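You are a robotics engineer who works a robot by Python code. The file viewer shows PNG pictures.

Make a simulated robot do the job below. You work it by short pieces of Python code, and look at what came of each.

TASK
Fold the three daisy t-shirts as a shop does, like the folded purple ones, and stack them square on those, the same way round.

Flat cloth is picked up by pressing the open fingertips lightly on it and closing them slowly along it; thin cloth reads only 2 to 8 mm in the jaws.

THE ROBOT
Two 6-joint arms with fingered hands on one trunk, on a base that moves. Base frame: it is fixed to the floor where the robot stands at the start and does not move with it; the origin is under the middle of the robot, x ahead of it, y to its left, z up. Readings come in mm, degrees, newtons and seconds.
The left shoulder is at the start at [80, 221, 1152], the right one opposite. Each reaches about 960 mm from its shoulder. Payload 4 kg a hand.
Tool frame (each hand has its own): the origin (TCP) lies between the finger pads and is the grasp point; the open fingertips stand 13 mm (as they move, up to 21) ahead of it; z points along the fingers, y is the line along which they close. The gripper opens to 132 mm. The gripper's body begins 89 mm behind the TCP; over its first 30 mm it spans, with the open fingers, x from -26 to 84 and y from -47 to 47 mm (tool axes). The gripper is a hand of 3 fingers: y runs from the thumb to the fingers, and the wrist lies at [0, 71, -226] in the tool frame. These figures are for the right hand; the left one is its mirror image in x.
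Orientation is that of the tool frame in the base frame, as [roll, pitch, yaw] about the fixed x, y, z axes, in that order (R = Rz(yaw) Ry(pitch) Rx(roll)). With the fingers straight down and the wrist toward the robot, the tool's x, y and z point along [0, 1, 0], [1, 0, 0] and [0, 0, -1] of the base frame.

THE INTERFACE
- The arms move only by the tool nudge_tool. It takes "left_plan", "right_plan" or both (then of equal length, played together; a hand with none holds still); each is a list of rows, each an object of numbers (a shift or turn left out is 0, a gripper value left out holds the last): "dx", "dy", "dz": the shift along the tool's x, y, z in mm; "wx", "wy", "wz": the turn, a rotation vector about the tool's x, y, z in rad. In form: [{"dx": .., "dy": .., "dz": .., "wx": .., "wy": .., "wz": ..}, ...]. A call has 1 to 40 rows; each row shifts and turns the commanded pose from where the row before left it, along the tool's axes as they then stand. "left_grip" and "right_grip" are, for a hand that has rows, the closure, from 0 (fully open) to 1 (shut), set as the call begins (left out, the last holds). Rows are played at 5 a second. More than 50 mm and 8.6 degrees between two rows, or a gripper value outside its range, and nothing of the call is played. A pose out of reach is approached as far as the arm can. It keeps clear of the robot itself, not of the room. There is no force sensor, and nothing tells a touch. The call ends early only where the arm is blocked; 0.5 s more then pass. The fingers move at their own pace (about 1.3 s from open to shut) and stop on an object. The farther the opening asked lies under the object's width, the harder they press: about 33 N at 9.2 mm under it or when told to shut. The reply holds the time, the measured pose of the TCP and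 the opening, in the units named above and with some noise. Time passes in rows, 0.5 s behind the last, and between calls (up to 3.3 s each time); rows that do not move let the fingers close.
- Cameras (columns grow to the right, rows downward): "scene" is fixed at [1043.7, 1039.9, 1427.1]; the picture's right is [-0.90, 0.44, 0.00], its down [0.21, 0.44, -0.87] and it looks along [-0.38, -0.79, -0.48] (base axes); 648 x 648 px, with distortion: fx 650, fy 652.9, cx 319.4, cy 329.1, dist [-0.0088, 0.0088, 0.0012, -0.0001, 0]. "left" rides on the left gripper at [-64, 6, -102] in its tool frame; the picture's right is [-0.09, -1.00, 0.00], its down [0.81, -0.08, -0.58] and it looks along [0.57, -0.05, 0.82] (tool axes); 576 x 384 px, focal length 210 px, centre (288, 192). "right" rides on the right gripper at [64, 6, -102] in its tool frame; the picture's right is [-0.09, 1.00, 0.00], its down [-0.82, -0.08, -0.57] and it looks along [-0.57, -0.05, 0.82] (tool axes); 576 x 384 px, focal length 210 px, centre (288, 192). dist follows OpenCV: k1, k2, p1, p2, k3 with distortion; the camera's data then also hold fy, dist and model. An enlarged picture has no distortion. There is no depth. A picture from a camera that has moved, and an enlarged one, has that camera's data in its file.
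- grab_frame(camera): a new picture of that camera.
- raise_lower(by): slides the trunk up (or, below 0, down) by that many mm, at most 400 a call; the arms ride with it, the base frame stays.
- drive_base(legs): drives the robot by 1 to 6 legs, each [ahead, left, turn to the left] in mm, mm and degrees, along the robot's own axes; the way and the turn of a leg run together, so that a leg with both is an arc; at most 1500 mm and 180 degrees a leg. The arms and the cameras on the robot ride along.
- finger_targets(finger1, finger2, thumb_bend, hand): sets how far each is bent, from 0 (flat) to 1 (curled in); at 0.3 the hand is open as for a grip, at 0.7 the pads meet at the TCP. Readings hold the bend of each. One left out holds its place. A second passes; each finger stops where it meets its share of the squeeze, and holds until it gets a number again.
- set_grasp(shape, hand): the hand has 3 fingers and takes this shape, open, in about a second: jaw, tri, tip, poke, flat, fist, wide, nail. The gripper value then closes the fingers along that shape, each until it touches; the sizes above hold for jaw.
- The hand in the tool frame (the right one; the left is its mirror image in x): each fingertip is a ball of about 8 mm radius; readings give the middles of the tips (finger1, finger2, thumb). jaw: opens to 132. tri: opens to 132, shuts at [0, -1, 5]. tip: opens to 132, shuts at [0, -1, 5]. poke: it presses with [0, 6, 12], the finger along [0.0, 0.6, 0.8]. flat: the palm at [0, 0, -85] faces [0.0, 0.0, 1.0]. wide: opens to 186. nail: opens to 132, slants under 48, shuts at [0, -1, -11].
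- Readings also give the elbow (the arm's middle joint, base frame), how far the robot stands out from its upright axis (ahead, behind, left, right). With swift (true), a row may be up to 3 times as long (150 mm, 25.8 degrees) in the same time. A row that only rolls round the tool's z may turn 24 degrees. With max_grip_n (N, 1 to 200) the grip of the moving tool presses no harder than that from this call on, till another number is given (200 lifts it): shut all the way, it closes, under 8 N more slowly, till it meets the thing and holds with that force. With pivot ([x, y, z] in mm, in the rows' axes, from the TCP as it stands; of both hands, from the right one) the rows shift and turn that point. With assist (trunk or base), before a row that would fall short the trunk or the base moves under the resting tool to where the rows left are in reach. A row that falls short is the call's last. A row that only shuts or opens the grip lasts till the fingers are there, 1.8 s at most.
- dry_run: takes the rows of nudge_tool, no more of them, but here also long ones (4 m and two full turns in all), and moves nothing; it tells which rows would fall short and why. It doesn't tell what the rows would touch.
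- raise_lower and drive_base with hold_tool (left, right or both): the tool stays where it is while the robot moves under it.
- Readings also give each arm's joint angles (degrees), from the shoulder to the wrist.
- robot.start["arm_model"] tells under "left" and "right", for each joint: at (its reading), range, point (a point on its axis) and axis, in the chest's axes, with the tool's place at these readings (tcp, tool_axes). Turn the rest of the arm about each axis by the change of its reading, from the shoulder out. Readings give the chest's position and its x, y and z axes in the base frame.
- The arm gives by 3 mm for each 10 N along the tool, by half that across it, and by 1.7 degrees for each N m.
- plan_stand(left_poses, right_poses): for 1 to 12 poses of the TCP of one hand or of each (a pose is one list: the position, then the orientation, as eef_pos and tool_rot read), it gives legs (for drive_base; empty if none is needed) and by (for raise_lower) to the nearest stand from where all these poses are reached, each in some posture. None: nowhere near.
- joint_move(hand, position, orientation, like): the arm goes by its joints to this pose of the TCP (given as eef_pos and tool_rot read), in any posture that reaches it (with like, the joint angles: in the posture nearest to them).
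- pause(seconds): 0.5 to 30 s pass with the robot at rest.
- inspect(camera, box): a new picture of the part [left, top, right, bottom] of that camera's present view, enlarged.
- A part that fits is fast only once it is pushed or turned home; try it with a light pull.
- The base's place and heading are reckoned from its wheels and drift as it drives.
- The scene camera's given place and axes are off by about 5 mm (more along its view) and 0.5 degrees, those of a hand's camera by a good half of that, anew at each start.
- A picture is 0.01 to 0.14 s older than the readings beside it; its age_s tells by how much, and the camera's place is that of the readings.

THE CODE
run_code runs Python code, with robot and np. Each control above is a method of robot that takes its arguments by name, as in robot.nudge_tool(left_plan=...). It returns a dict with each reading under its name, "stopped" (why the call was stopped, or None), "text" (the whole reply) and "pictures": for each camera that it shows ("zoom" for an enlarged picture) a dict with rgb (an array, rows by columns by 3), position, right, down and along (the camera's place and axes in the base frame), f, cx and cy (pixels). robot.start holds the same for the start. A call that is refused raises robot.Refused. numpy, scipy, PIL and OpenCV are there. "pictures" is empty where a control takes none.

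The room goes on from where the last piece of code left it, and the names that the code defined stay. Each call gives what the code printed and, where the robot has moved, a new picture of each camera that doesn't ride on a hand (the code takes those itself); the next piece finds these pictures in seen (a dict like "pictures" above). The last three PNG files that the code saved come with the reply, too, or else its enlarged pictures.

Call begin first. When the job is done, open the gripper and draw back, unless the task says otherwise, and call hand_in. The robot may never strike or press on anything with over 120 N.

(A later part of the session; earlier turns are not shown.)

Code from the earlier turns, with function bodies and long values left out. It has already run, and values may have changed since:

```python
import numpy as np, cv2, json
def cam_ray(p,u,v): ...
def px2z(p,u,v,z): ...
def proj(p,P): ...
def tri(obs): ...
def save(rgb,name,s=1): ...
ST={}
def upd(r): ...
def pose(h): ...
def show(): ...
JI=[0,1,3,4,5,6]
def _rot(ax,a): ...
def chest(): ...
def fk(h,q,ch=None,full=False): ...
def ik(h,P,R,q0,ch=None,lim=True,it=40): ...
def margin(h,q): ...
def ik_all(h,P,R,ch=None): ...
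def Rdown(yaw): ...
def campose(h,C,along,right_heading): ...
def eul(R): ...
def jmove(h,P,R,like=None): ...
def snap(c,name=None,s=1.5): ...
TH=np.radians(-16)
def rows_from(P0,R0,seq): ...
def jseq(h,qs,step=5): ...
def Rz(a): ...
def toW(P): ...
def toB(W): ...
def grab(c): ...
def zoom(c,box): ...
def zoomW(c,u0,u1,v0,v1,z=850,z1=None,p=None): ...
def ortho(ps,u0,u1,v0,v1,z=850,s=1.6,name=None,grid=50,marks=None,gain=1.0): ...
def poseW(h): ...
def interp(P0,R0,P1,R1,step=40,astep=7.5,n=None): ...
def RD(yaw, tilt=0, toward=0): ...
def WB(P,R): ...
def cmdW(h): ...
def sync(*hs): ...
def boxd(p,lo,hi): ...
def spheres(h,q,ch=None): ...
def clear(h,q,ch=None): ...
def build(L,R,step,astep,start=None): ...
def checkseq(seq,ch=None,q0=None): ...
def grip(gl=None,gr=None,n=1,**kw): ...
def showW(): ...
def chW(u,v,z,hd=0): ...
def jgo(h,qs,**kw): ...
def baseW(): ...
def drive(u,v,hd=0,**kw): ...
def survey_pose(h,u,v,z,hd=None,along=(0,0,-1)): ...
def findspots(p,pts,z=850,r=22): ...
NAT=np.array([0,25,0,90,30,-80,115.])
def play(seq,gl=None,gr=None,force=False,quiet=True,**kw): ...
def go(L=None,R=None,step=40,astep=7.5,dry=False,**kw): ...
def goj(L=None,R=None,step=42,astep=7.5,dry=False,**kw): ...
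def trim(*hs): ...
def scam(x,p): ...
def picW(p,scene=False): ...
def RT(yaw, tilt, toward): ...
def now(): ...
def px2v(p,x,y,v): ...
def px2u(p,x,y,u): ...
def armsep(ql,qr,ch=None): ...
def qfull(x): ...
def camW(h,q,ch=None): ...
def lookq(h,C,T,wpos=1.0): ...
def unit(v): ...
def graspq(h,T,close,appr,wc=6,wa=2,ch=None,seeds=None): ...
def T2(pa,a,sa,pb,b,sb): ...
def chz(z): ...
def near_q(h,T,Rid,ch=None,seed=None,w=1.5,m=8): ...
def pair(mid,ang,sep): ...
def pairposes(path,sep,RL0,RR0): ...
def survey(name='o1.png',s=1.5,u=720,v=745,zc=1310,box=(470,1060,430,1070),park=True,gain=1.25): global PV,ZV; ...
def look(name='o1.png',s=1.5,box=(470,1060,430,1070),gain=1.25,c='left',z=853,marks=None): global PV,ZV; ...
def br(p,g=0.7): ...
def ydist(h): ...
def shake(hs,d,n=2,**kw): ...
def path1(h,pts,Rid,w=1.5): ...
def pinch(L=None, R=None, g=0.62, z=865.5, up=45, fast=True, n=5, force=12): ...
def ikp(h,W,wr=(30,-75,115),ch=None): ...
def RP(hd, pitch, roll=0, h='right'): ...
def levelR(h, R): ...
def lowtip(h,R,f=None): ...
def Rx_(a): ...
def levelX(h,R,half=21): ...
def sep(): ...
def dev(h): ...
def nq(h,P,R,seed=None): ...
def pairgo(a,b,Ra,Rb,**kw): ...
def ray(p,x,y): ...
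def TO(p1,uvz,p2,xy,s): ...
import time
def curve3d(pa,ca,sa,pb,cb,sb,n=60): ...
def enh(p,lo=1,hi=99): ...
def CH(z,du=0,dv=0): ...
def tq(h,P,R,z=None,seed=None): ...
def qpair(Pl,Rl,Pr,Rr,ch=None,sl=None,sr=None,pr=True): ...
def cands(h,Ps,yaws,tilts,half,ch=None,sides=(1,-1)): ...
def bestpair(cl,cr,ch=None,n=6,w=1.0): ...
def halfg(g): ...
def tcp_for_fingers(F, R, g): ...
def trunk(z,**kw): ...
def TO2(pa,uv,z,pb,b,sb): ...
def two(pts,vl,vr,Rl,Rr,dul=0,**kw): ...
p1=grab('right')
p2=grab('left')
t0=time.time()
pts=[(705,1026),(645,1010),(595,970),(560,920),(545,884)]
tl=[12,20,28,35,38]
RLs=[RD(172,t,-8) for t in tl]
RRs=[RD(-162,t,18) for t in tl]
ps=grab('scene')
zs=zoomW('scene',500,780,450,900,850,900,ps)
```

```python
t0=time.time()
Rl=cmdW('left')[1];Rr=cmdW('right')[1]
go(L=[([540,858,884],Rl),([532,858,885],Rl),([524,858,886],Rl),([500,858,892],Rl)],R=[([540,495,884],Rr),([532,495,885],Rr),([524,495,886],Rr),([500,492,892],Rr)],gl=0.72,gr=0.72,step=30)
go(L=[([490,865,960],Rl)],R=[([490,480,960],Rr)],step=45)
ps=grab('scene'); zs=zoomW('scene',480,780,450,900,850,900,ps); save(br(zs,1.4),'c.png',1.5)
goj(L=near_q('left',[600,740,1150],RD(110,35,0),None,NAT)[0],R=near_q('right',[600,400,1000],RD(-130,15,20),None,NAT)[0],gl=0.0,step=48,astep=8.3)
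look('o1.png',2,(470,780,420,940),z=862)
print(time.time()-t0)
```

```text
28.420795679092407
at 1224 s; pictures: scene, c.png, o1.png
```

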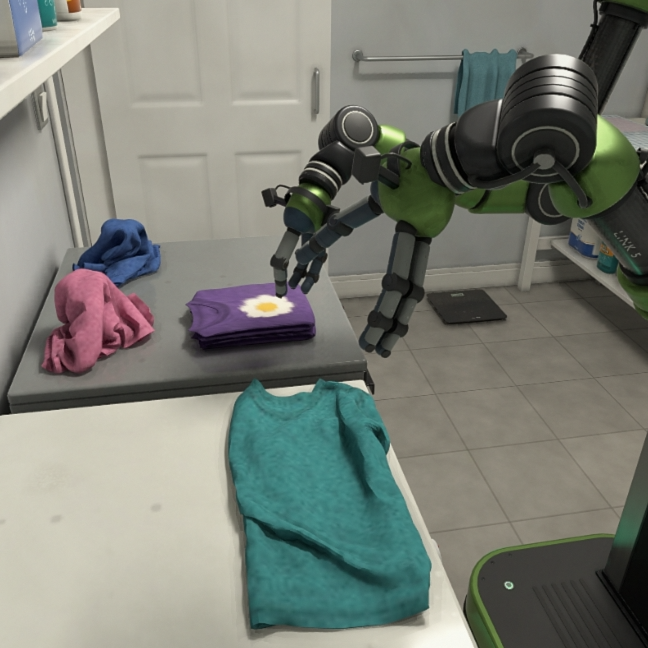

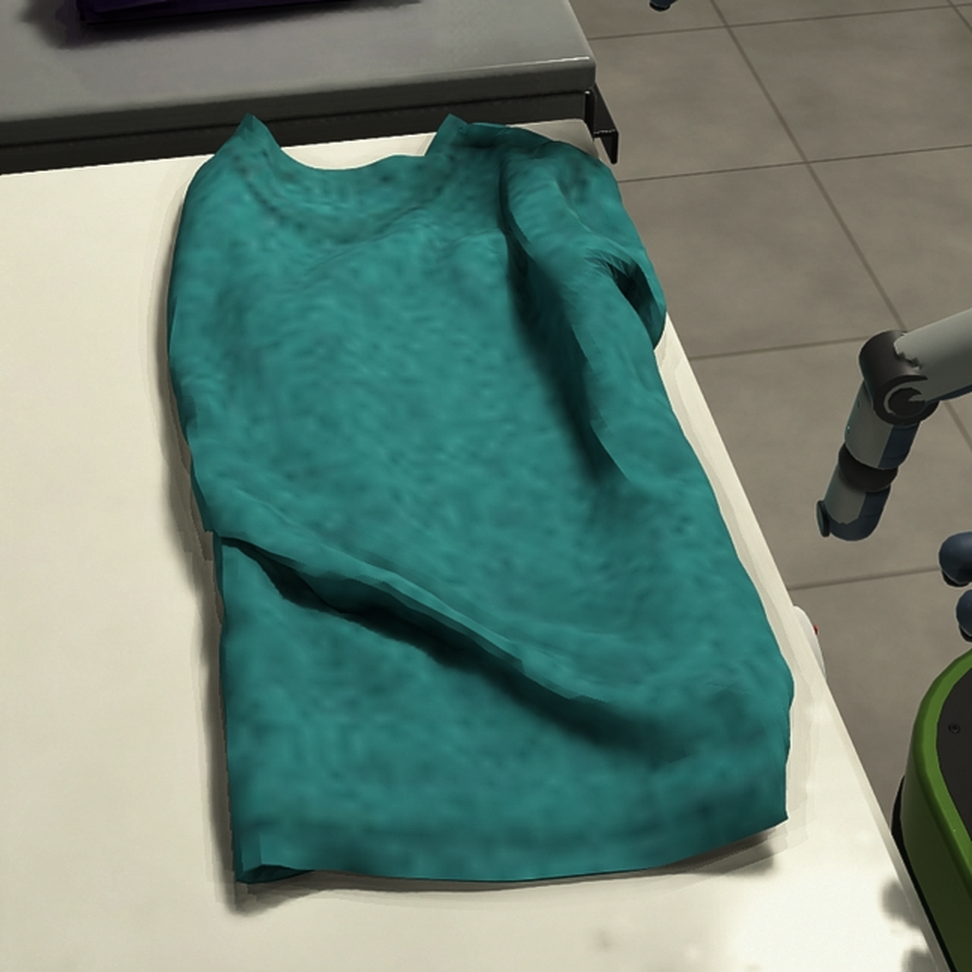

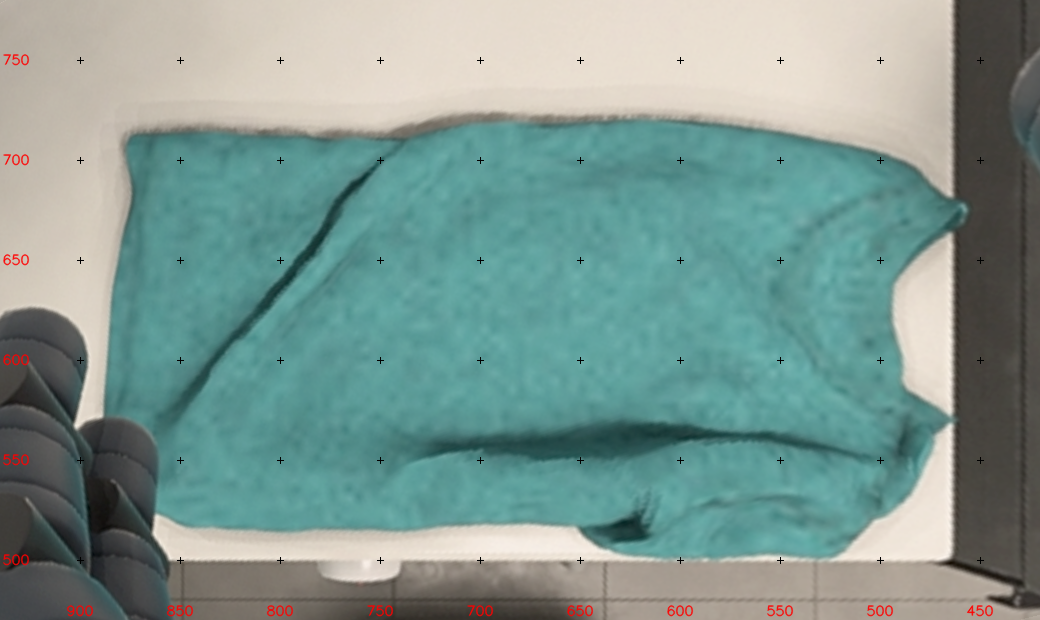

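```python
t0=time.time()
Rl=RD(170);Rr=RD(-155)
pinch(L=(697,853,Rl,865.5),R=(687,508,Rr,865.5),g=0.77,up=55,n=6,force=18)
pts=[(685,930),(650,1020),(590,1110),(520,1190)]
two(pts,856,504,RD(170,8,0),RD(-160,10,15),dul=5,step=45)
print(dev('left'),dev('right'),ydist('left'),ydist('right'))
ps=grab('scene'); zs=zoomW('scene',450,650,450,900,860,1220,ps); save(br(zs,1.4),'c.png',1.3)
p2=grab('left'); save(br(p2,1.3),'b.png',1.3)
print(time.time()-t0)
```

```text
left [696.  852.6 867.5] [12.3 14.3] 0.3
right [687.1 508.9 866. ] [16.9 18.8] 0.0
[-1.8  0.3 -2. ] [-1.1  1.2 -0.6] [12.3 14.3] [16.9 17.5]
109.33908700942993
at 1235 s; pictures: scene, c.png, b.png
```

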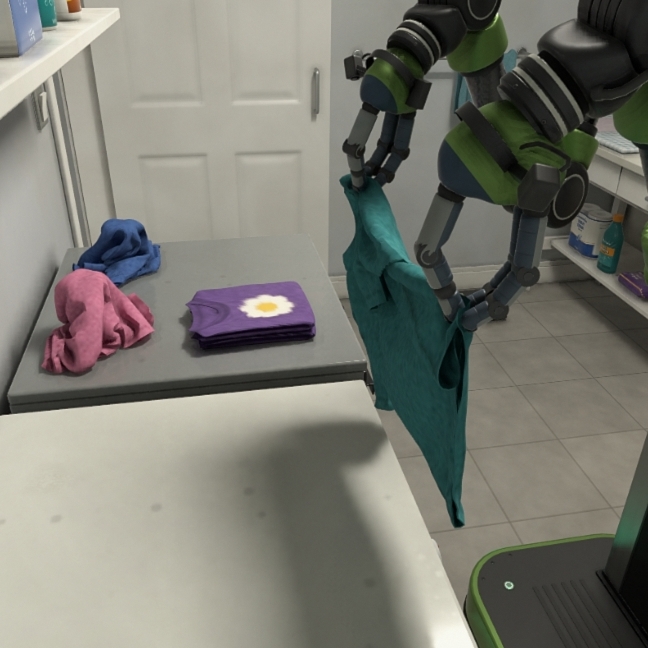

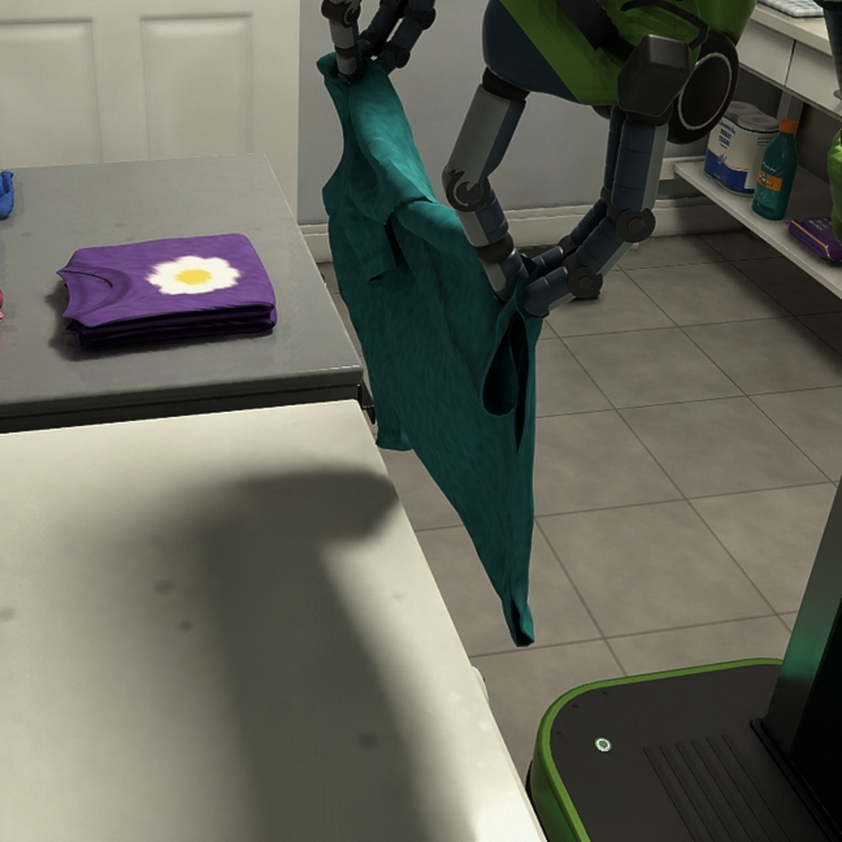

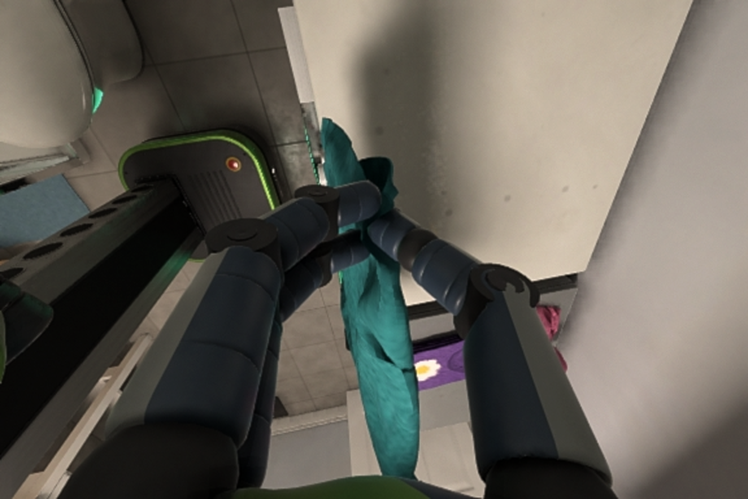

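```python
t0=time.time()
pts=[(650,1205),(800,1195),(795,1160),(745,1120),(685,1068),(625,1028),(565,1020),(508,1020)]
tl=[20,40,38,30,20,12,8,5]
two(pts,857,503,[RD(170,t,-5) for t in tl],[RD(-160,t,15) for t in tl],dul=0,step=36)
print(dev('left'),dev('right'),ydist('left'),ydist('right'))
ps=grab('scene'); zs=zoomW('scene',480,800,450,900,850,1030,ps); save(br(zs,1.4),'c.png',1.5)
p1=grab('right'); save(br(p1,1.3),'a.png',1.3)
p2=grab('left'); save(br(p2,1.3),'b.png',1.3)
print(time.time()-t0)
```

```text
[ 0.2 -0.9 -1.6] [ 1.7  1.5 -1.1] [10.8 12.8] [15.7 15.8]
66.34445691108704
at 1240 s; pictures: scene, c.png, a.png, b.png
```

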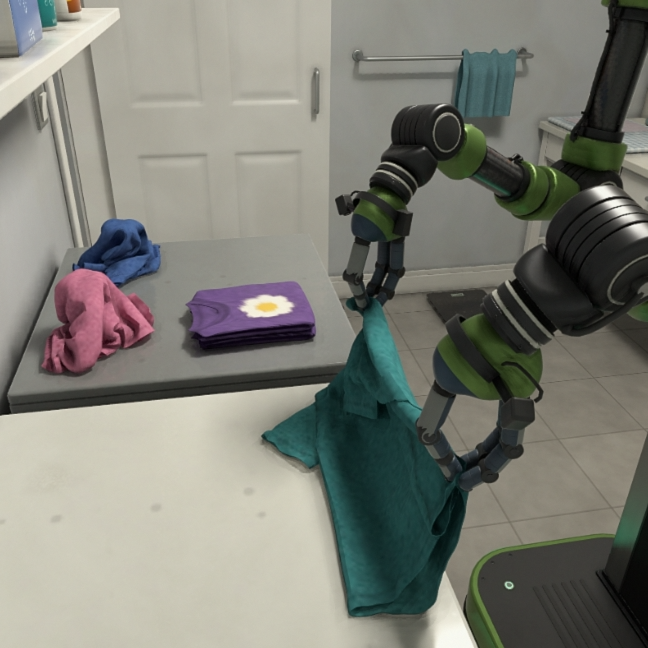

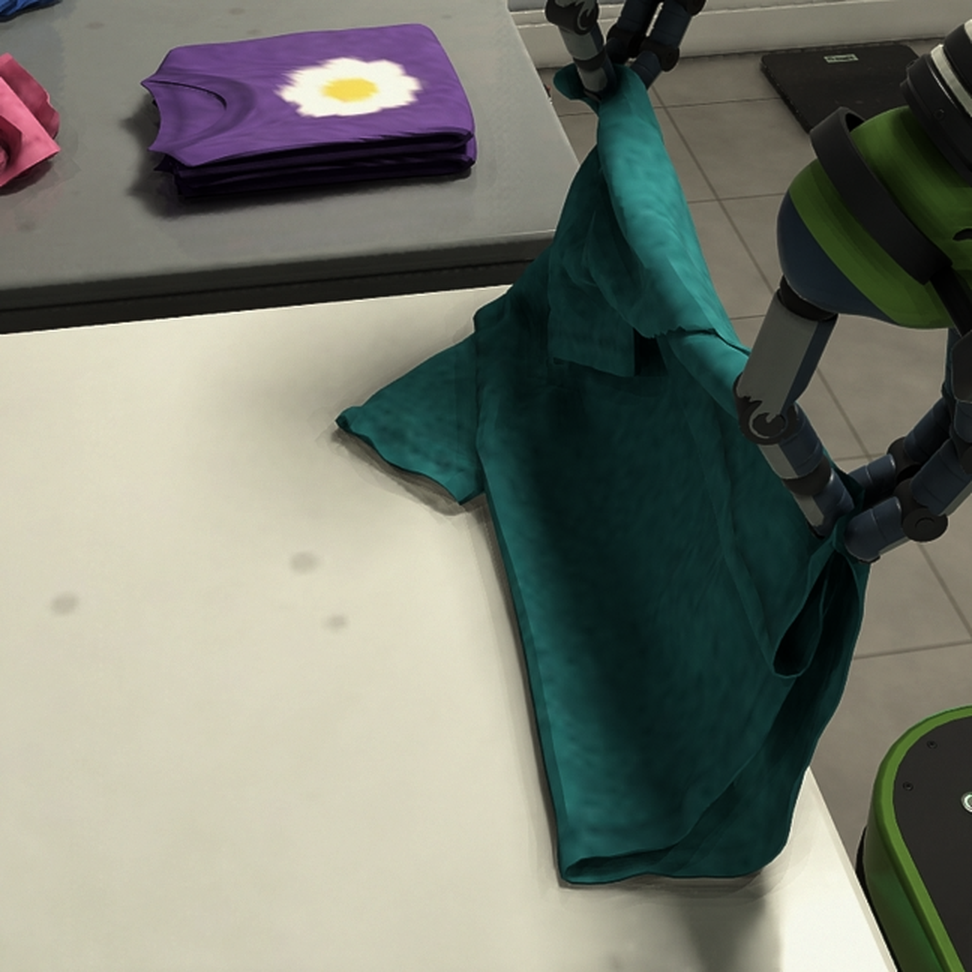

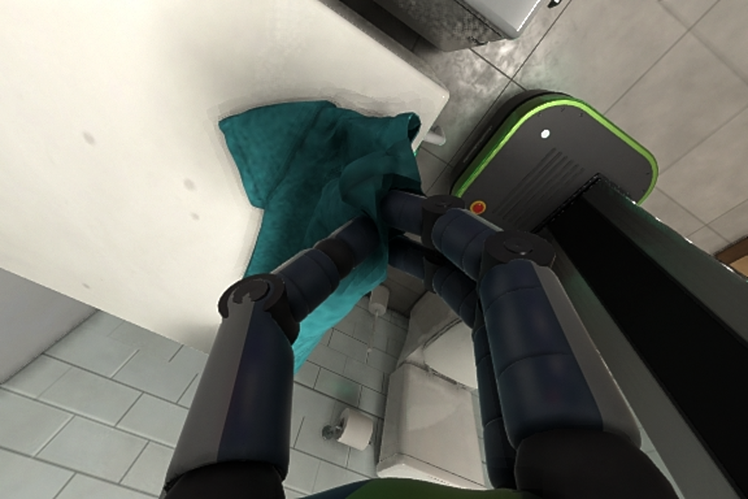

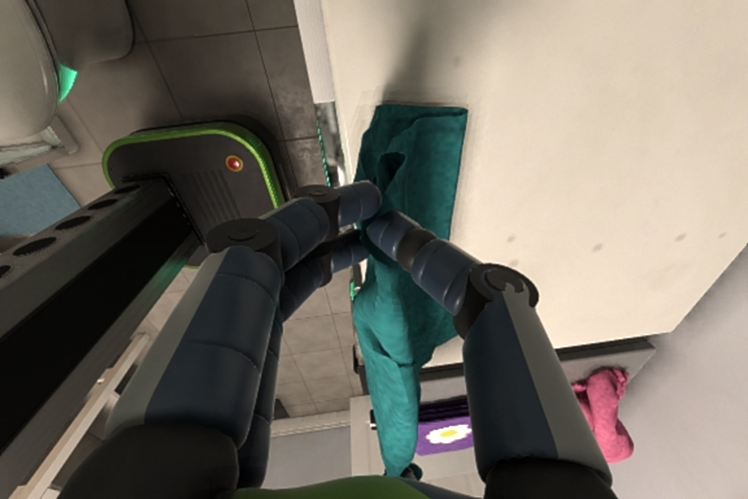

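```python
for n,xy in(('hem1',(563,880)),('armpit',(486,490)),('cuffbot',(462,503)),('cufftop',(338,422)),('shoulder',(474,330))): print(n,px2z(zs,xy[0]/1.5,xy[1]/1.5,856))
print('tip1',px2z(p1,417/1.3,115/1.3,860),px2z(p1,417/1.3,115/1.3,880),'sh',px2z(p1,328/1.3,101/1.3,856),'cufftop',px2z(p1,219/1.3,123/1.3,858),'hem1 L',px2z(p2,468/1.3,109/1.3,856))
curve3d(p2,[(468,109),(430,106),(400,104),(380,105),(368,130),(360,160)],1.3,zs,[(563,882),(650,877),(750,877),(783,852),(795,800),(820,740),(850,670),(865,600),(868,565)],1.5)
showW()
```

```text
hem1 [611.2 873.1 856. ]
armpit [600.1 642.7 856. ]
cuffbot [613.8 650.3 856. ]
cufftop [668.8 574.6 856. ]
shoulder [582.  503.6 856. ]
tip1 [508.7 477.3 860. ] [510.  474.5 880. ] sh [581.3 507.8 856. ] cufftop [667.6 579.1 858. ] hem1 L [611.1 875.5 856. ]
(468, 109) [(array([563., 882.]), array([611., 875., 857.]), np.float64(0.8)), (array([572., 881.]), array([609., 877., 860.]), np.float64(0.8))]
(430, 106) [(array([662., 877.]), array([575., 883., 862.]), np.float64(0.3)), (array([868., 565.]), array([ 525.,  912., 1043.]), np.float64(2.1))]
(400, 104) [(array([724., 877.]), array([549., 886., 860.]), np.float64(0.8)), (array([865., 601.]), array([ 521.,  910., 1023.]), np.float64(0.1))]
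(380, 105) [(array([780., 854.]), array([530., 890., 874.]), np.float64(0.1)), (array([786., 838.]), array([529., 891., 885.]), np.float64(0.1)), (array([788., 830.]), array([529., 892., 890.]), np.float64(0.1)), (array([804., 778.]), array([526., 896., 922.]), np.float64(1.3)), (array([807., 770.]), array([526., 896., 927.]), np.float64(1.3)), (array([811., 762.]), array([525., 897., 932.]), np.float64(1.3)), (array([814., 754.]), array([525., 898., 937.]), np.float64(1.3)), (array([821., 737.]), array([524., 899., 947.]), np.float64(1.1)), (array([825., 729.]), array([523., 900., 952.]), np.float64(1.1)), (array([832., 712.]), array([522., 901., 961.]), np.float64(1.0)), (array([835., 704.]), array([521., 902., 966.]), np.float64(1.0)), (array([839., 696.]), array([521., 903., 971.]), np.float64(1.0)), (array([846., 679.]), array([520., 904., 980.]), np.float64(0.8)), (array([850., 671.]), array([519., 905., 985.]), np.float64(0.8))]
(368, 130) [(array([773., 860.]), array([521., 864., 836.]), np.float64(0.1)), (array([792., 812.]), array([519., 872., 874.]), np.float64(0.1)), (array([801., 787.]), array([518., 876., 892.]), np.float64(0.7)), (array([804., 778.]), array([518., 877., 898.]), np.float64(0.7)), (array([811., 762.]), array([517., 879., 910.]), np.float64(0.6)), (array([814., 754.]), array([517., 881., 916.]), np.float64(0.6)), (array([818., 745.]), array([516., 882., 922.]), np.float64(0.6)), (array([821., 737.]), array([516., 883., 928.]), np.float64(0.6)), (array([825., 729.]), array([516., 884., 933.]), np.float64(0.6)), (array([828., 720.]), array([515., 885., 939.]), np.float64(0.6)), (array([835., 704.]), array([515., 888., 950.]), np.float64(0.4)), (array([839., 696.]), array([514., 889., 955.]), np.float64(0.4)), (array([843., 687.]), array([514.,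 890., 960.]), np.float64(0.4)), (array([846., 679.]), array([514., 891., 966.]), np.float64(0.4)), (array([850., 671.]), array([513., 892., 971.]), np.float64(0.4))]
(360, 160) [(array([742., 877.]), array([510., 812., 755.]), np.float64(0.1)), (array([861., 618.]), array([507., 882., 986.]), np.float64(0.1))]
left [ 508.2  856.1 1018.4] cmd [ 508.  857. 1020.] yaw 169 z [  10.   -1. -100.] gap 0.3 q [ 15.   1. 119.  18. -78. 157.]
right [ 509.7  504.5 1018.9] cmd [ 508.  503. 1020.] yaw -146 z [ 13.   8. -99.] gap 0.0 q [-18.   2. 117.  13. -71. 164.]
t 1239.8 base [ -9.9 559.8] 0.2 chest z 1474.2
at 1240 s; pictures: none, as the robot has not moved
```

```python
t0=time.time()
pl=[(548,1022),(600,1005),(640,968),(662,927),(685,900),(704,884)]
pr_=[(540,1018),(590,1000),(628,965),(648,927),(668,900),(686,884)]
tl=[0,-6,-14,-22,-28,-32]
sl=path1('left',[[u,857,z] for u,z in pl],[RD(172,t,-8) for t in tl]);sr=path1('right',[[u,503,z] for u,z in pr_],[RD(-160,t,10) for t in tl])
print(tq('left',[704,857,884],sl[-1][1]),tq('right',[686,503,884],sr[-1][1]))
go(L=sl,R=sr,step=26)
print(dev('left'),dev('right'),ydist('left'),ydist('right'));showW()
ps=grab('scene'); zs=zoomW('scene',500,780,450,900,850,900,ps); save(br(zs,1.4),'c.png',1.5)
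p1=grab('right'); save(br(p1,1.3),'a.png',1.3)
p2=grab('left'); save(br(p2,1.3),'b.png',1.3)
print(time.time()-t0)
```

```text
[  7  50  21   7 -46 159] e0 a1 (60, 'thumb/tops') [-13  52  18  15 -44 162] e0 a1 (61, 'thumb/tops')
[-0.5 -0.7 -0.2] [-1.1 -0.5 -2.3] [10.8 12.8] [15.  16.2]
left [703.5 856.3 883.8] cmd [704. 857. 884.] yaw 172 z [-24.  10. -97.] gap 0.3 q [  6.  46.  30.   5. -51. 162.]
right [684.9 502.5 881.7] cmd [686. 503. 884.] yaw -156 z [-24.  -1. -97.] gap 0.0 q [-13.  46.  30.  12. -50. 166.]
t 1244.5 base [ -9.8 559.8] 0.2 chest z 1470.6
92.34806752204895
at 1244 s; pictures: scene, c.png, a.png, b.png
```

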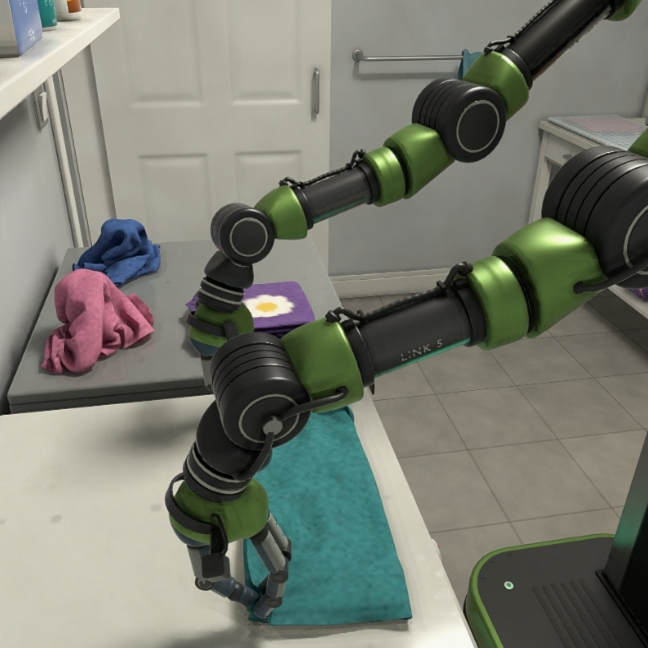

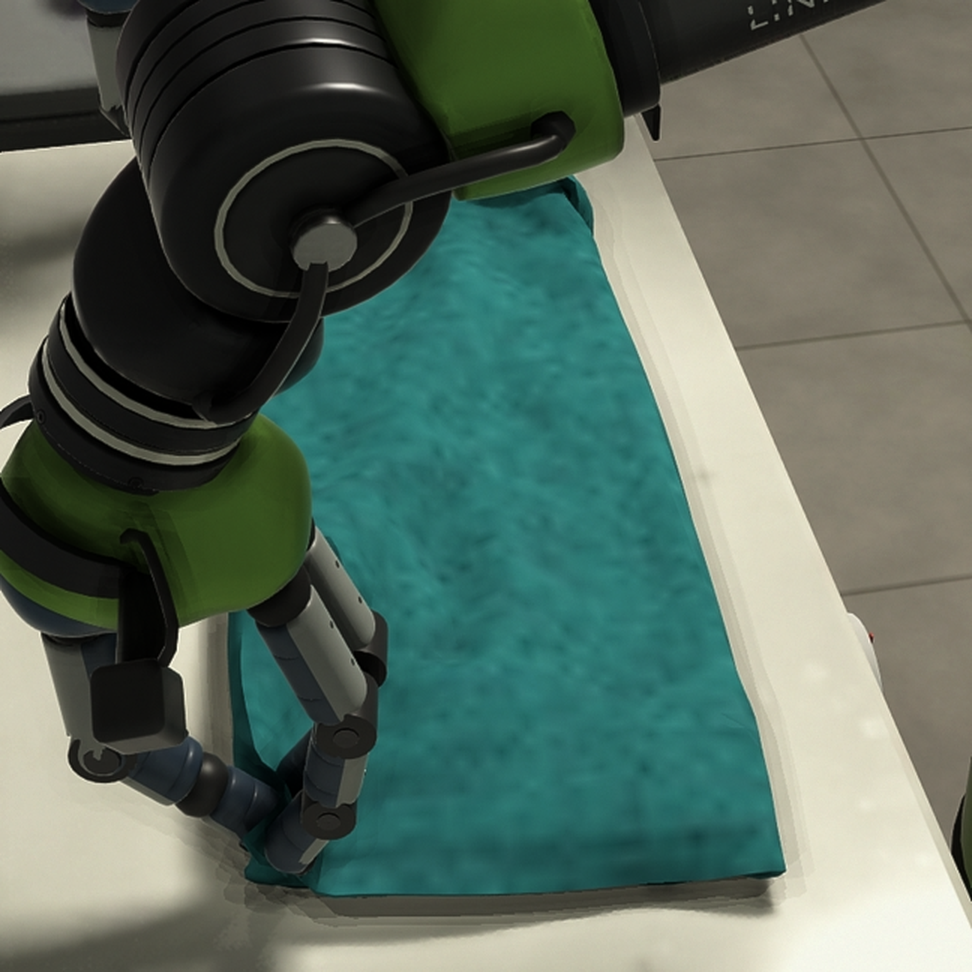

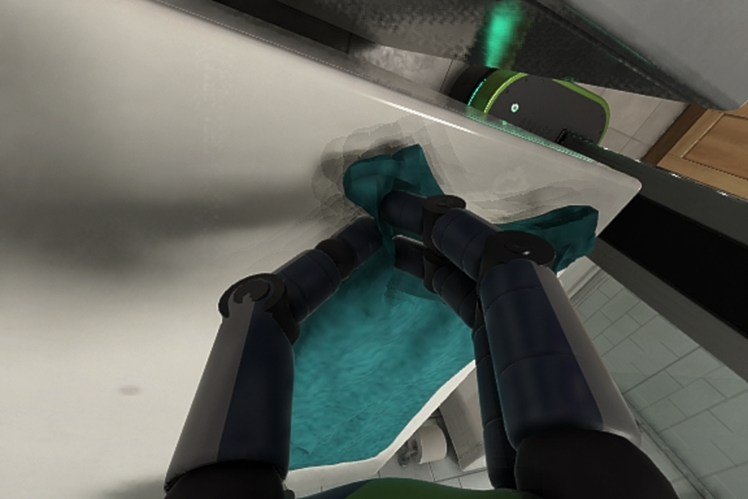

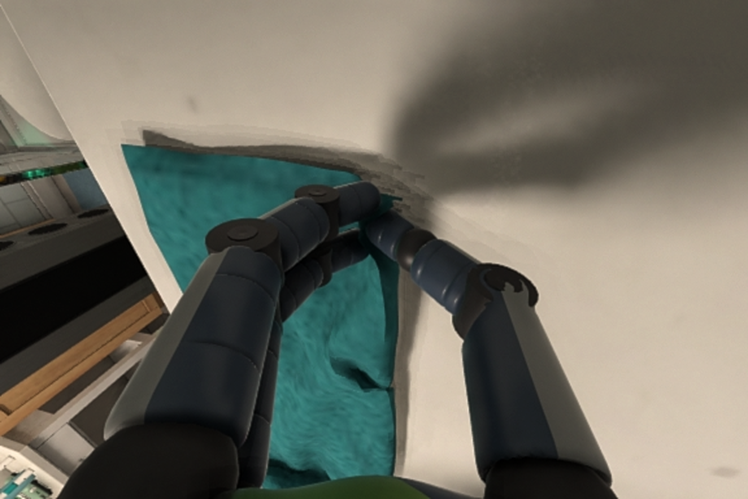

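```python
t0=time.time()
Pl,Rl=cmdW('left');Pr,Rr=cmdW('right')
grip(gl=0.75,gr=0.75,n=4)
go(L=path1('left',[Pl+[6,0,18],Pl+[6,4,70]],Rl),R=path1('right',[Pr+[6,0,18],Pr+[6,-4,70]],Rr),step=28)
goj(L=near_q('left',[610,715,1170],RD(105,35,0),None,NAT)[0],R=near_q('right',[600,400,1000],RD(-130,15,20),None,NAT)[0],gl=0.0,step=48,astep=8.3)
look('o1.png',2,(480,780,420,940),z=865)
ps=grab('scene'); zs=zoomW('scene',500,760,450,900,850,900,ps); save(br(zs,1.4),'c.png',1.5)
print(time.time()-t0)
```

```text
31.64316701889038
at 1251 s; pictures: scene, o1.png, c.png
```

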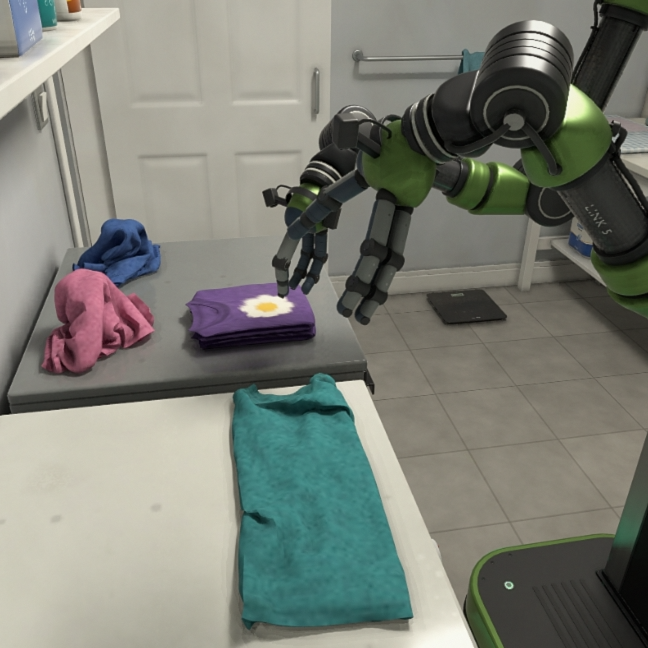

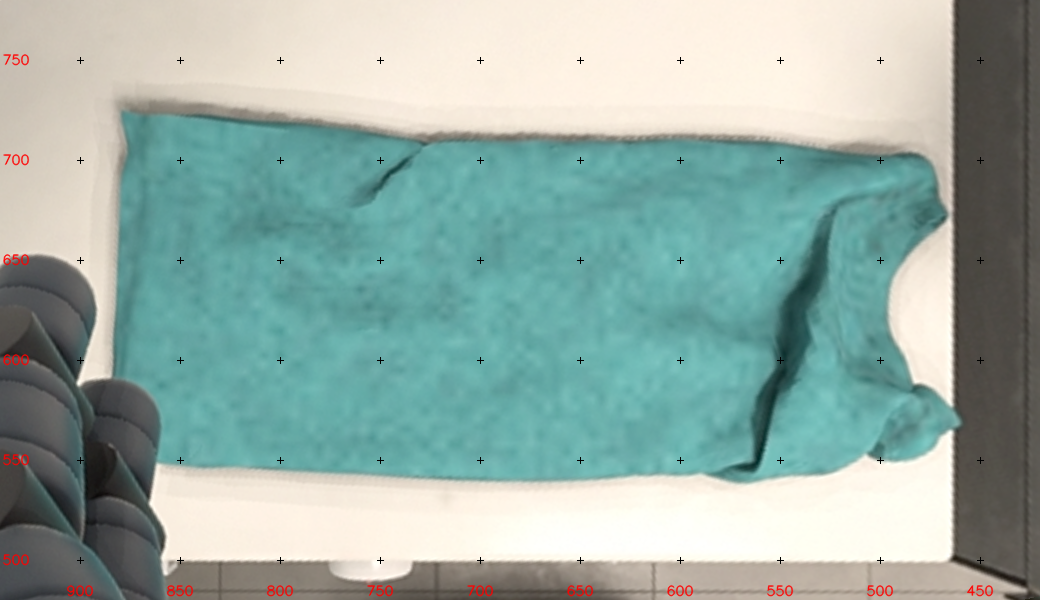

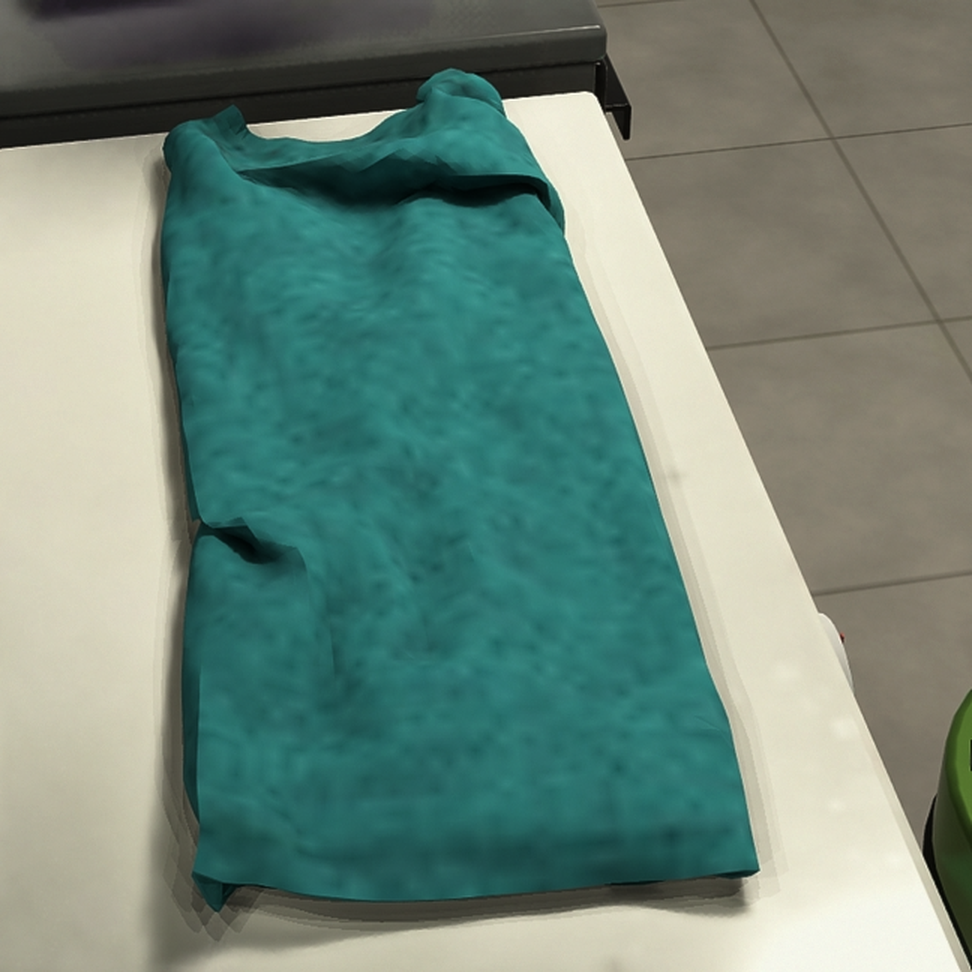

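```python
t0=time.time()
def CHb(u,v,z,hd=0):
    b=baseW();cp,cR=chest();cw=toW(cp)
    off=Rz(np.radians(hd-b[2]))@(cw-np.array([b[0],b[1],0]));P=np.array([u+off[0],v+off[1],z])
    return (Rz(TH)@P,Rz(np.radians(hd-b[2]))@cR)
print(CHb(*baseW()[:2],1470)[0],chest()[0])
def tp(Pl,Rl,Pr,Rr,ch,tag=''):
    ql,A,e1,a1=near_q('left',Pl,Rl,ch,NAT);qr,B,e2,a2=near_q('right',Pr,Rr,ch,NAT)
    print(tag,'L',np.round(ql[JI]).astype(int),'e%.0f a%.0f'%(e1,a1),clear('left',ql,ch),'R',np.round(qr[JI]).astype(int),'e%.0f a%.0f'%(e2,a2),clear('right',qr,ch),armsep(ql,qr,ch))
    return ql,qr,A,B
for b in((-10,557,1450),(-10,480,1450),(30,557,1450)):
  ch=CHb(*b)
  for Rl,Rr,tag in((RD(90),RD(-100,35,-10),'a'),(RD(90,8,180),RD(-100,30,-10),'b'),(RD(100,10,-80),RD(-90,30,0),'c')):
    tp([682,686,866],Rl,[568,686,867],Rr,ch,str(b)+tag)
for b in((30,100,1450),(30,200,1450)):
  ch=CHb(*b)
  for Rr,tag in((RD(-10,35,80),'a'),(RD(-20,45,40),'b'),(RD(-30,50,35),'c')):
    tp([760,295,1110],RD(170,15,0),[760,181,1110],Rr,ch,str(b)+tag+'hi')
    tp([565,290,915],RD(170,35,0),[565,176,915],Rr,ch,str(b)+tag+'lo')
print(time.time()-t0)
```

```text
[ 145.7  537.2 1470. ] [ 145.7  537.2 1471.1]
(-10, 557, 1450)a L [ -2  44  32  41 -78  83] e0 a0 (51, 'fing/tops') R [-40  15  74   8 -38 123] e0 a1 (41, 'fing/tops') (35, 'hand/cam')
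(-10, 557, 1450)b L [ -2  52  18  41 -75  82] e0 a5 (52, 'fing/tops') R [-39  16  73  12 -43 122] e0 a1 (44, 'fing/tops') (32, 'hand/cam')
(-10, 557, 1450)c L [  2  39  39  51 -76  86] e0 a0 (43, 'fing/tops') R [-36  16  74  24 -47 105] e0 a0 (44, 'fing/tops') (23, 'hand/cam')
(-10, 480, 1450)a L [  6  45  30  40 -82  77] e0 a0 (51, 'fing/tops') R [-46  25  60   1 -34 132] e0 a1 (42, 'fing/tops') (32, 'fore/wrist')
(-10, 480, 1450)b L [  5  52  18  39 -78  77] e0 a5 (52, 'fing/tops') R [-45  26  59   7 -37 130] e0 a1 (44, 'fing/tops') (30, 'hand/cam')
(-10, 480, 1450)c L [  9  42  34  51 -80  80] e0 a1 (43, 'fing/tops') R [-43  25  61  20 -41 112] e0 a0 (44, 'fing/tops') (23, 'hand/cam')
(30, 557, 1450)a L [ -2  33  53  40 -85  89] e0 a0 (51, 'fing/tops') R [-43  10  81   4 -40 128] e0 a1 (41, 'fing/tops') (24, 'fore/wrist')
(30, 557, 1450)b L [ -2  41  37  40 -86  89] e0 a0 (51, 'fing/tops') R [-42  11  80   9 -44 126] e0 a1 (44, 'fing/tops') (37, 'fore/wrist')
(30, 557, 1450)c L [  2  29  56  50 -81  92] e0 a0 (43, 'fing/tops') R [-39  11  82  21 -48 110] e0 a0 (44, 'fing/tops') (23, 'hand/cam')
(30, 100, 1450)ahi L [  0  30  95  11 -70 164] e0 a6 (83, 'hand/shelf') R [ -13   51   51   55 -107   35] e0 a17 (19, 'wrist/shelf') (52, 'hand/cam')
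(30, 100, 1450)alo L [ -1 -17 110  24 -20 150] e0 a2 (63, 'fing/tops') R [ -18   19   76   49 -107   29] e0 a8 (88, 'thumb/tops') (61, 'hand/cam')
(30, 100, 1450)bhi L [  0  30  95  11 -70 164] e0 a6 (83, 'hand/shelf') R [ -17   43   70   41 -103   36] e0 a1 (67, 'wrist/shelf') (28, 'hand/cam')
(30, 100, 1450)blo L [ -1 -17 110  24 -20 150] e0 a2 (63, 'fing/tops') R [-24   7  92  38 -89  33] e0 a1 (70, 'thumb/tops') (34, 'hand/cam')
(30, 100, 1450)chi L [  0  30  95  11 -70 164] e0 a6 (83, 'hand/shelf') R [-17  37  76  43 -95  42] e0 a1 (95, 'wrist/shelf') (34, 'hand/cam')
(30, 100, 1450)clo L [ -1 -17 110  24 -20 150] e0 a2 (63, 'fing/tops') R [-24   3  94  41 -78  37] e0 a1 (67, 'thumb/tops') (39, 'hand/cam')
(30, 200, 1450)ahi L [ -9  31  93   9 -68 164] e0 a14 (86, 'hand/shelf') R [  -4   39   72   57 -107   35] e0 a28 (67, 'wrist/shelf') (57, 'hand/cam')
(30, 200, 1450)alo L [-14 -15 107  13 -17 164] e0 a11 (62, 'fing/tops') R [  -7    8   90   47 -107   23] e0 a18 (80, 'thumb/tops') (68, 'hand/cam')
(30, 200, 1450)bhi L [ -9  31  93   9 -68 164] e0 a14 (86, 'hand/shelf') R [  -7   36   80   44 -107   33] e0 a5 (84, 'wrist/shelf') (32, 'hand/cam')
(30, 200, 1450)blo L [-14 -15 107  13 -17 164] e0 a11 (62, 'fing/tops') R [-10   3  98  40 -98  24] e0 a1 (70, 'thumb/tops') (49, 'hand/cam')
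(30, 200, 1450)chi L [ -9  31  93   9 -68 164] e0 a14 (86, 'hand/shelf') R [  -7   34   82   46 -103   38] e0 a1 (95, 'wrist/shelf') (35, 'hand/cam')
(30, 200, 1450)clo L [-14 -15 107  13 -17 164] e0 a11 (62, 'fing/tops') R [-10  -1 100  44 -88  27] e0 a1 (68, 'thumb/tops') (54, 'hand/cam')
7.4025719165802
at 1251 s; pictures: none, as the robot has not moved
```

```python
t0=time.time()
trunk(1450)
Rl=RD(90);Rr,d=levelX('right',RD(-98,30,-8),27);print(d)
ql,qr,A,B=qpair([683,686,950],Rl,[567,686,950],Rr,None,NAT,NAT)
def gojs(ql,qr,**kw):
    qa=np.array(ST['left_joint angles'],float);qb=np.array(ST['right_joint angles'],float)
    s=min(armsep(qa+(ql-qa)*t,qb+(qr-qb)*t) for t in np.linspace(0,1,9));print('sep',s);assert s[0]>8
    return goj(L=ql,R=qr,step=48,astep=8.3,**kw)
gojs(ql,qr,gl=0.68,gr=0.68)
go(L=[([683,686,867],Rl)],R=[([567,686,851+d+3.5],Rr)],step=22)
print(dev('left'),dev('right'))
grip(gl=1.0,gr=1.0,n=7,max_grip_n=20)
print(ydist('left'),ydist('right'))
go(L=[([683,686,930],Rl)],R=[([567,686,930],Rr)],step=22)
print(ydist('left'),ydist('right'))
ps=grab('scene'); zs=zoomW('scene',500,760,450,900,850,950,ps); save(br(zs,1.4),'c.png',1.5)
print(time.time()-t0, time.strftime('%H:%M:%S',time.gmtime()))
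```

```text
14.294704435190456
L [ -2.  40.  54.  40. -92.  94.] 0 0 (135, 'fing/tops') R [-41.  20.  84.   2. -61. 130.] 0 1 (124, 'thumb/tops') (-23, 'fore/wrist')
sep (-23, 'fore/wrist')
Traceback (most recent call last):
  File "code270", line 10, in <module>
    gojs(ql,qr,gl=0.68,gr=0.68)
    ~~~~^^^^^^^^^^^^^^^^^^^^^^^
  File "code270", line 8, in gojs
    s=min(armsep(qa+(ql-qa)*t,qb+(qr-qb)*t) for t in np.linspace(0,1,9));print('sep',s);assert s[0]>8
                                                                                               ^^^^^^
AssertionError
at 1252 s; pictures: scene
```

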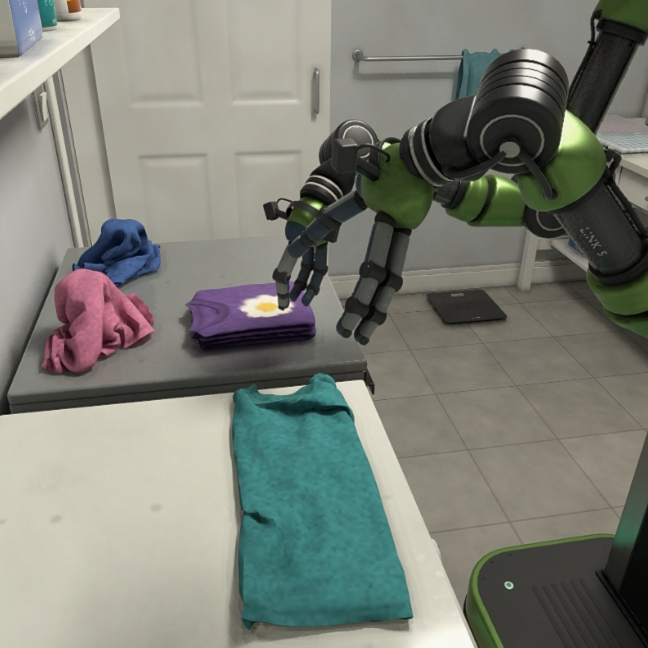

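```python
for yl,yr,tl in((90,-85,30),(90,-75,30),(100,-80,30),(100,-70,28),(110,-75,30)):
    Rr,d=levelX('right',RD(yr,tl,yr+90),27)
    for z in(867,915): tp([683,686,z],RD(yl),[567,686,z],Rr,None,str((yl,yr,tl,z)))
```

```text
(90, -85, 30, 867) L [ -2  45  31  41 -78  82] e0 a0 (52, 'fing/tops') R [-38  18  73  15 -51 109] e0 a0 (41, 'thumb/tops') (27, 'hand/cam')
(90, -85, 30, 915) L [ -2  41  46  40 -87  90] e0 a0 (100, 'fing/tops') R [-38  17  81  14 -58 112] e0 a0 (89, 'thumb/tops') (12, 'fore/wrist')
(90, -75, 30, 867) L [ -2  45  31  41 -78  82] e0 a0 (52, 'fing/tops') R [-36  17  73  24 -55  95] e0 a0 (40, 'thumb/tops') (29, 'hand/cam')
(90, -75, 30, 915) L [ -2  41  46  40 -87  90] e0 a0 (100, 'fing/tops') R [-36  17  82  22 -62  99] e0 a0 (89, 'thumb/tops') (27, 'fore/wrist')
(100, -80, 30, 867) L [ -2  41  39  41 -74  93] e0 a0 (52, 'fing/tops') R [-37  17  73  20 -53 102] e0 a0 (41, 'thumb/tops') (26, 'fore/wrist')
(100, -80, 30, 915) L [ -2  38  52  39 -82  99] e0 a0 (100, 'fing/tops') R [-37  17  82  18 -60 105] e0 a0 (89, 'thumb/tops') (13, 'fore/wrist')
(100, -70, 28, 867) L [ -2  41  39  41 -74  93] e0 a0 (52, 'fing/tops') R [-34  18  73  28 -60  89] e0 a0 (42, 'thumb/tops') (25, 'hand/cam')
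(100, -70, 28, 915) L [ -2  38  52  39 -82  99] e0 a0 (100, 'fing/tops') R [-34  18  81  26 -67  93] e0 a0 (90, 'thumb/tops') (24, 'fore/wrist')
(110, -75, 30, 867) L [ -2  37  45  39 -70 103] e0 a0 (52, 'fing/tops') R [-36  17  73  24 -55  95] e0 a0 (40, 'thumb/tops') (24, 'fore/wrist')
(110, -75, 30, 915) L [ -2  35  56  38 -77 109] e0 a0 (100, 'fing/tops') R [-36  17  82  22 -62  99] e0 a0 (89, 'thumb/tops') (14, 'fore/wrist')
at 1252 s; pictures: none, as the robot has not moved
```

```python
t0=time.time()
Rl=RD(90);Rr,d=levelX('right',RD(-82,30,8),27)
ql,qr,A,B=qpair([683,686,910],Rl,[567,686,910],Rr,None,NAT,NAT)
gojs(ql,qr,gl=0.68,gr=0.68)
go(L=[([683,686,867],Rl)],R=[([567,686,851+d+3.5],Rr)],step=22)
print(dev('left'),dev('right'))
grip(gl=1.0,gr=1.0,n=7,max_grip_n=20)
print(ydist('left'),ydist('right'))
trunk(1530)
print(ydist('left'),ydist('right'))
ps=grab('scene'); zs=zoomW('scene',500,760,450,900,850,950,ps); save(br(zs,1.4),'c.png',1.5)
p1=grab('right'); save(br(p1,1.3),'a.png',1.3)
p2=grab('left'); save(br(p2,1.3),'b.png',1.3)
print(time.time()-t0)
```

```text
L [ -2.  41.  45.  40. -86.  89.] 0 0 (95, 'fing/tops') R [-38.  17.  81.  17. -59. 107.] 0 0 (84, 'thumb/tops') (19, 'fore/wrist')
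sep (13, 'hand/cam')
[0.3 0.7 1.1] [1.8 0.6 1.3]
[23.4 23.3] [12.5 21.8]
[14.7 16.5] [ 9.6 15.1]
72.19097948074341
at 1260 s; pictures: scene, c.png, a.png, b.png
```

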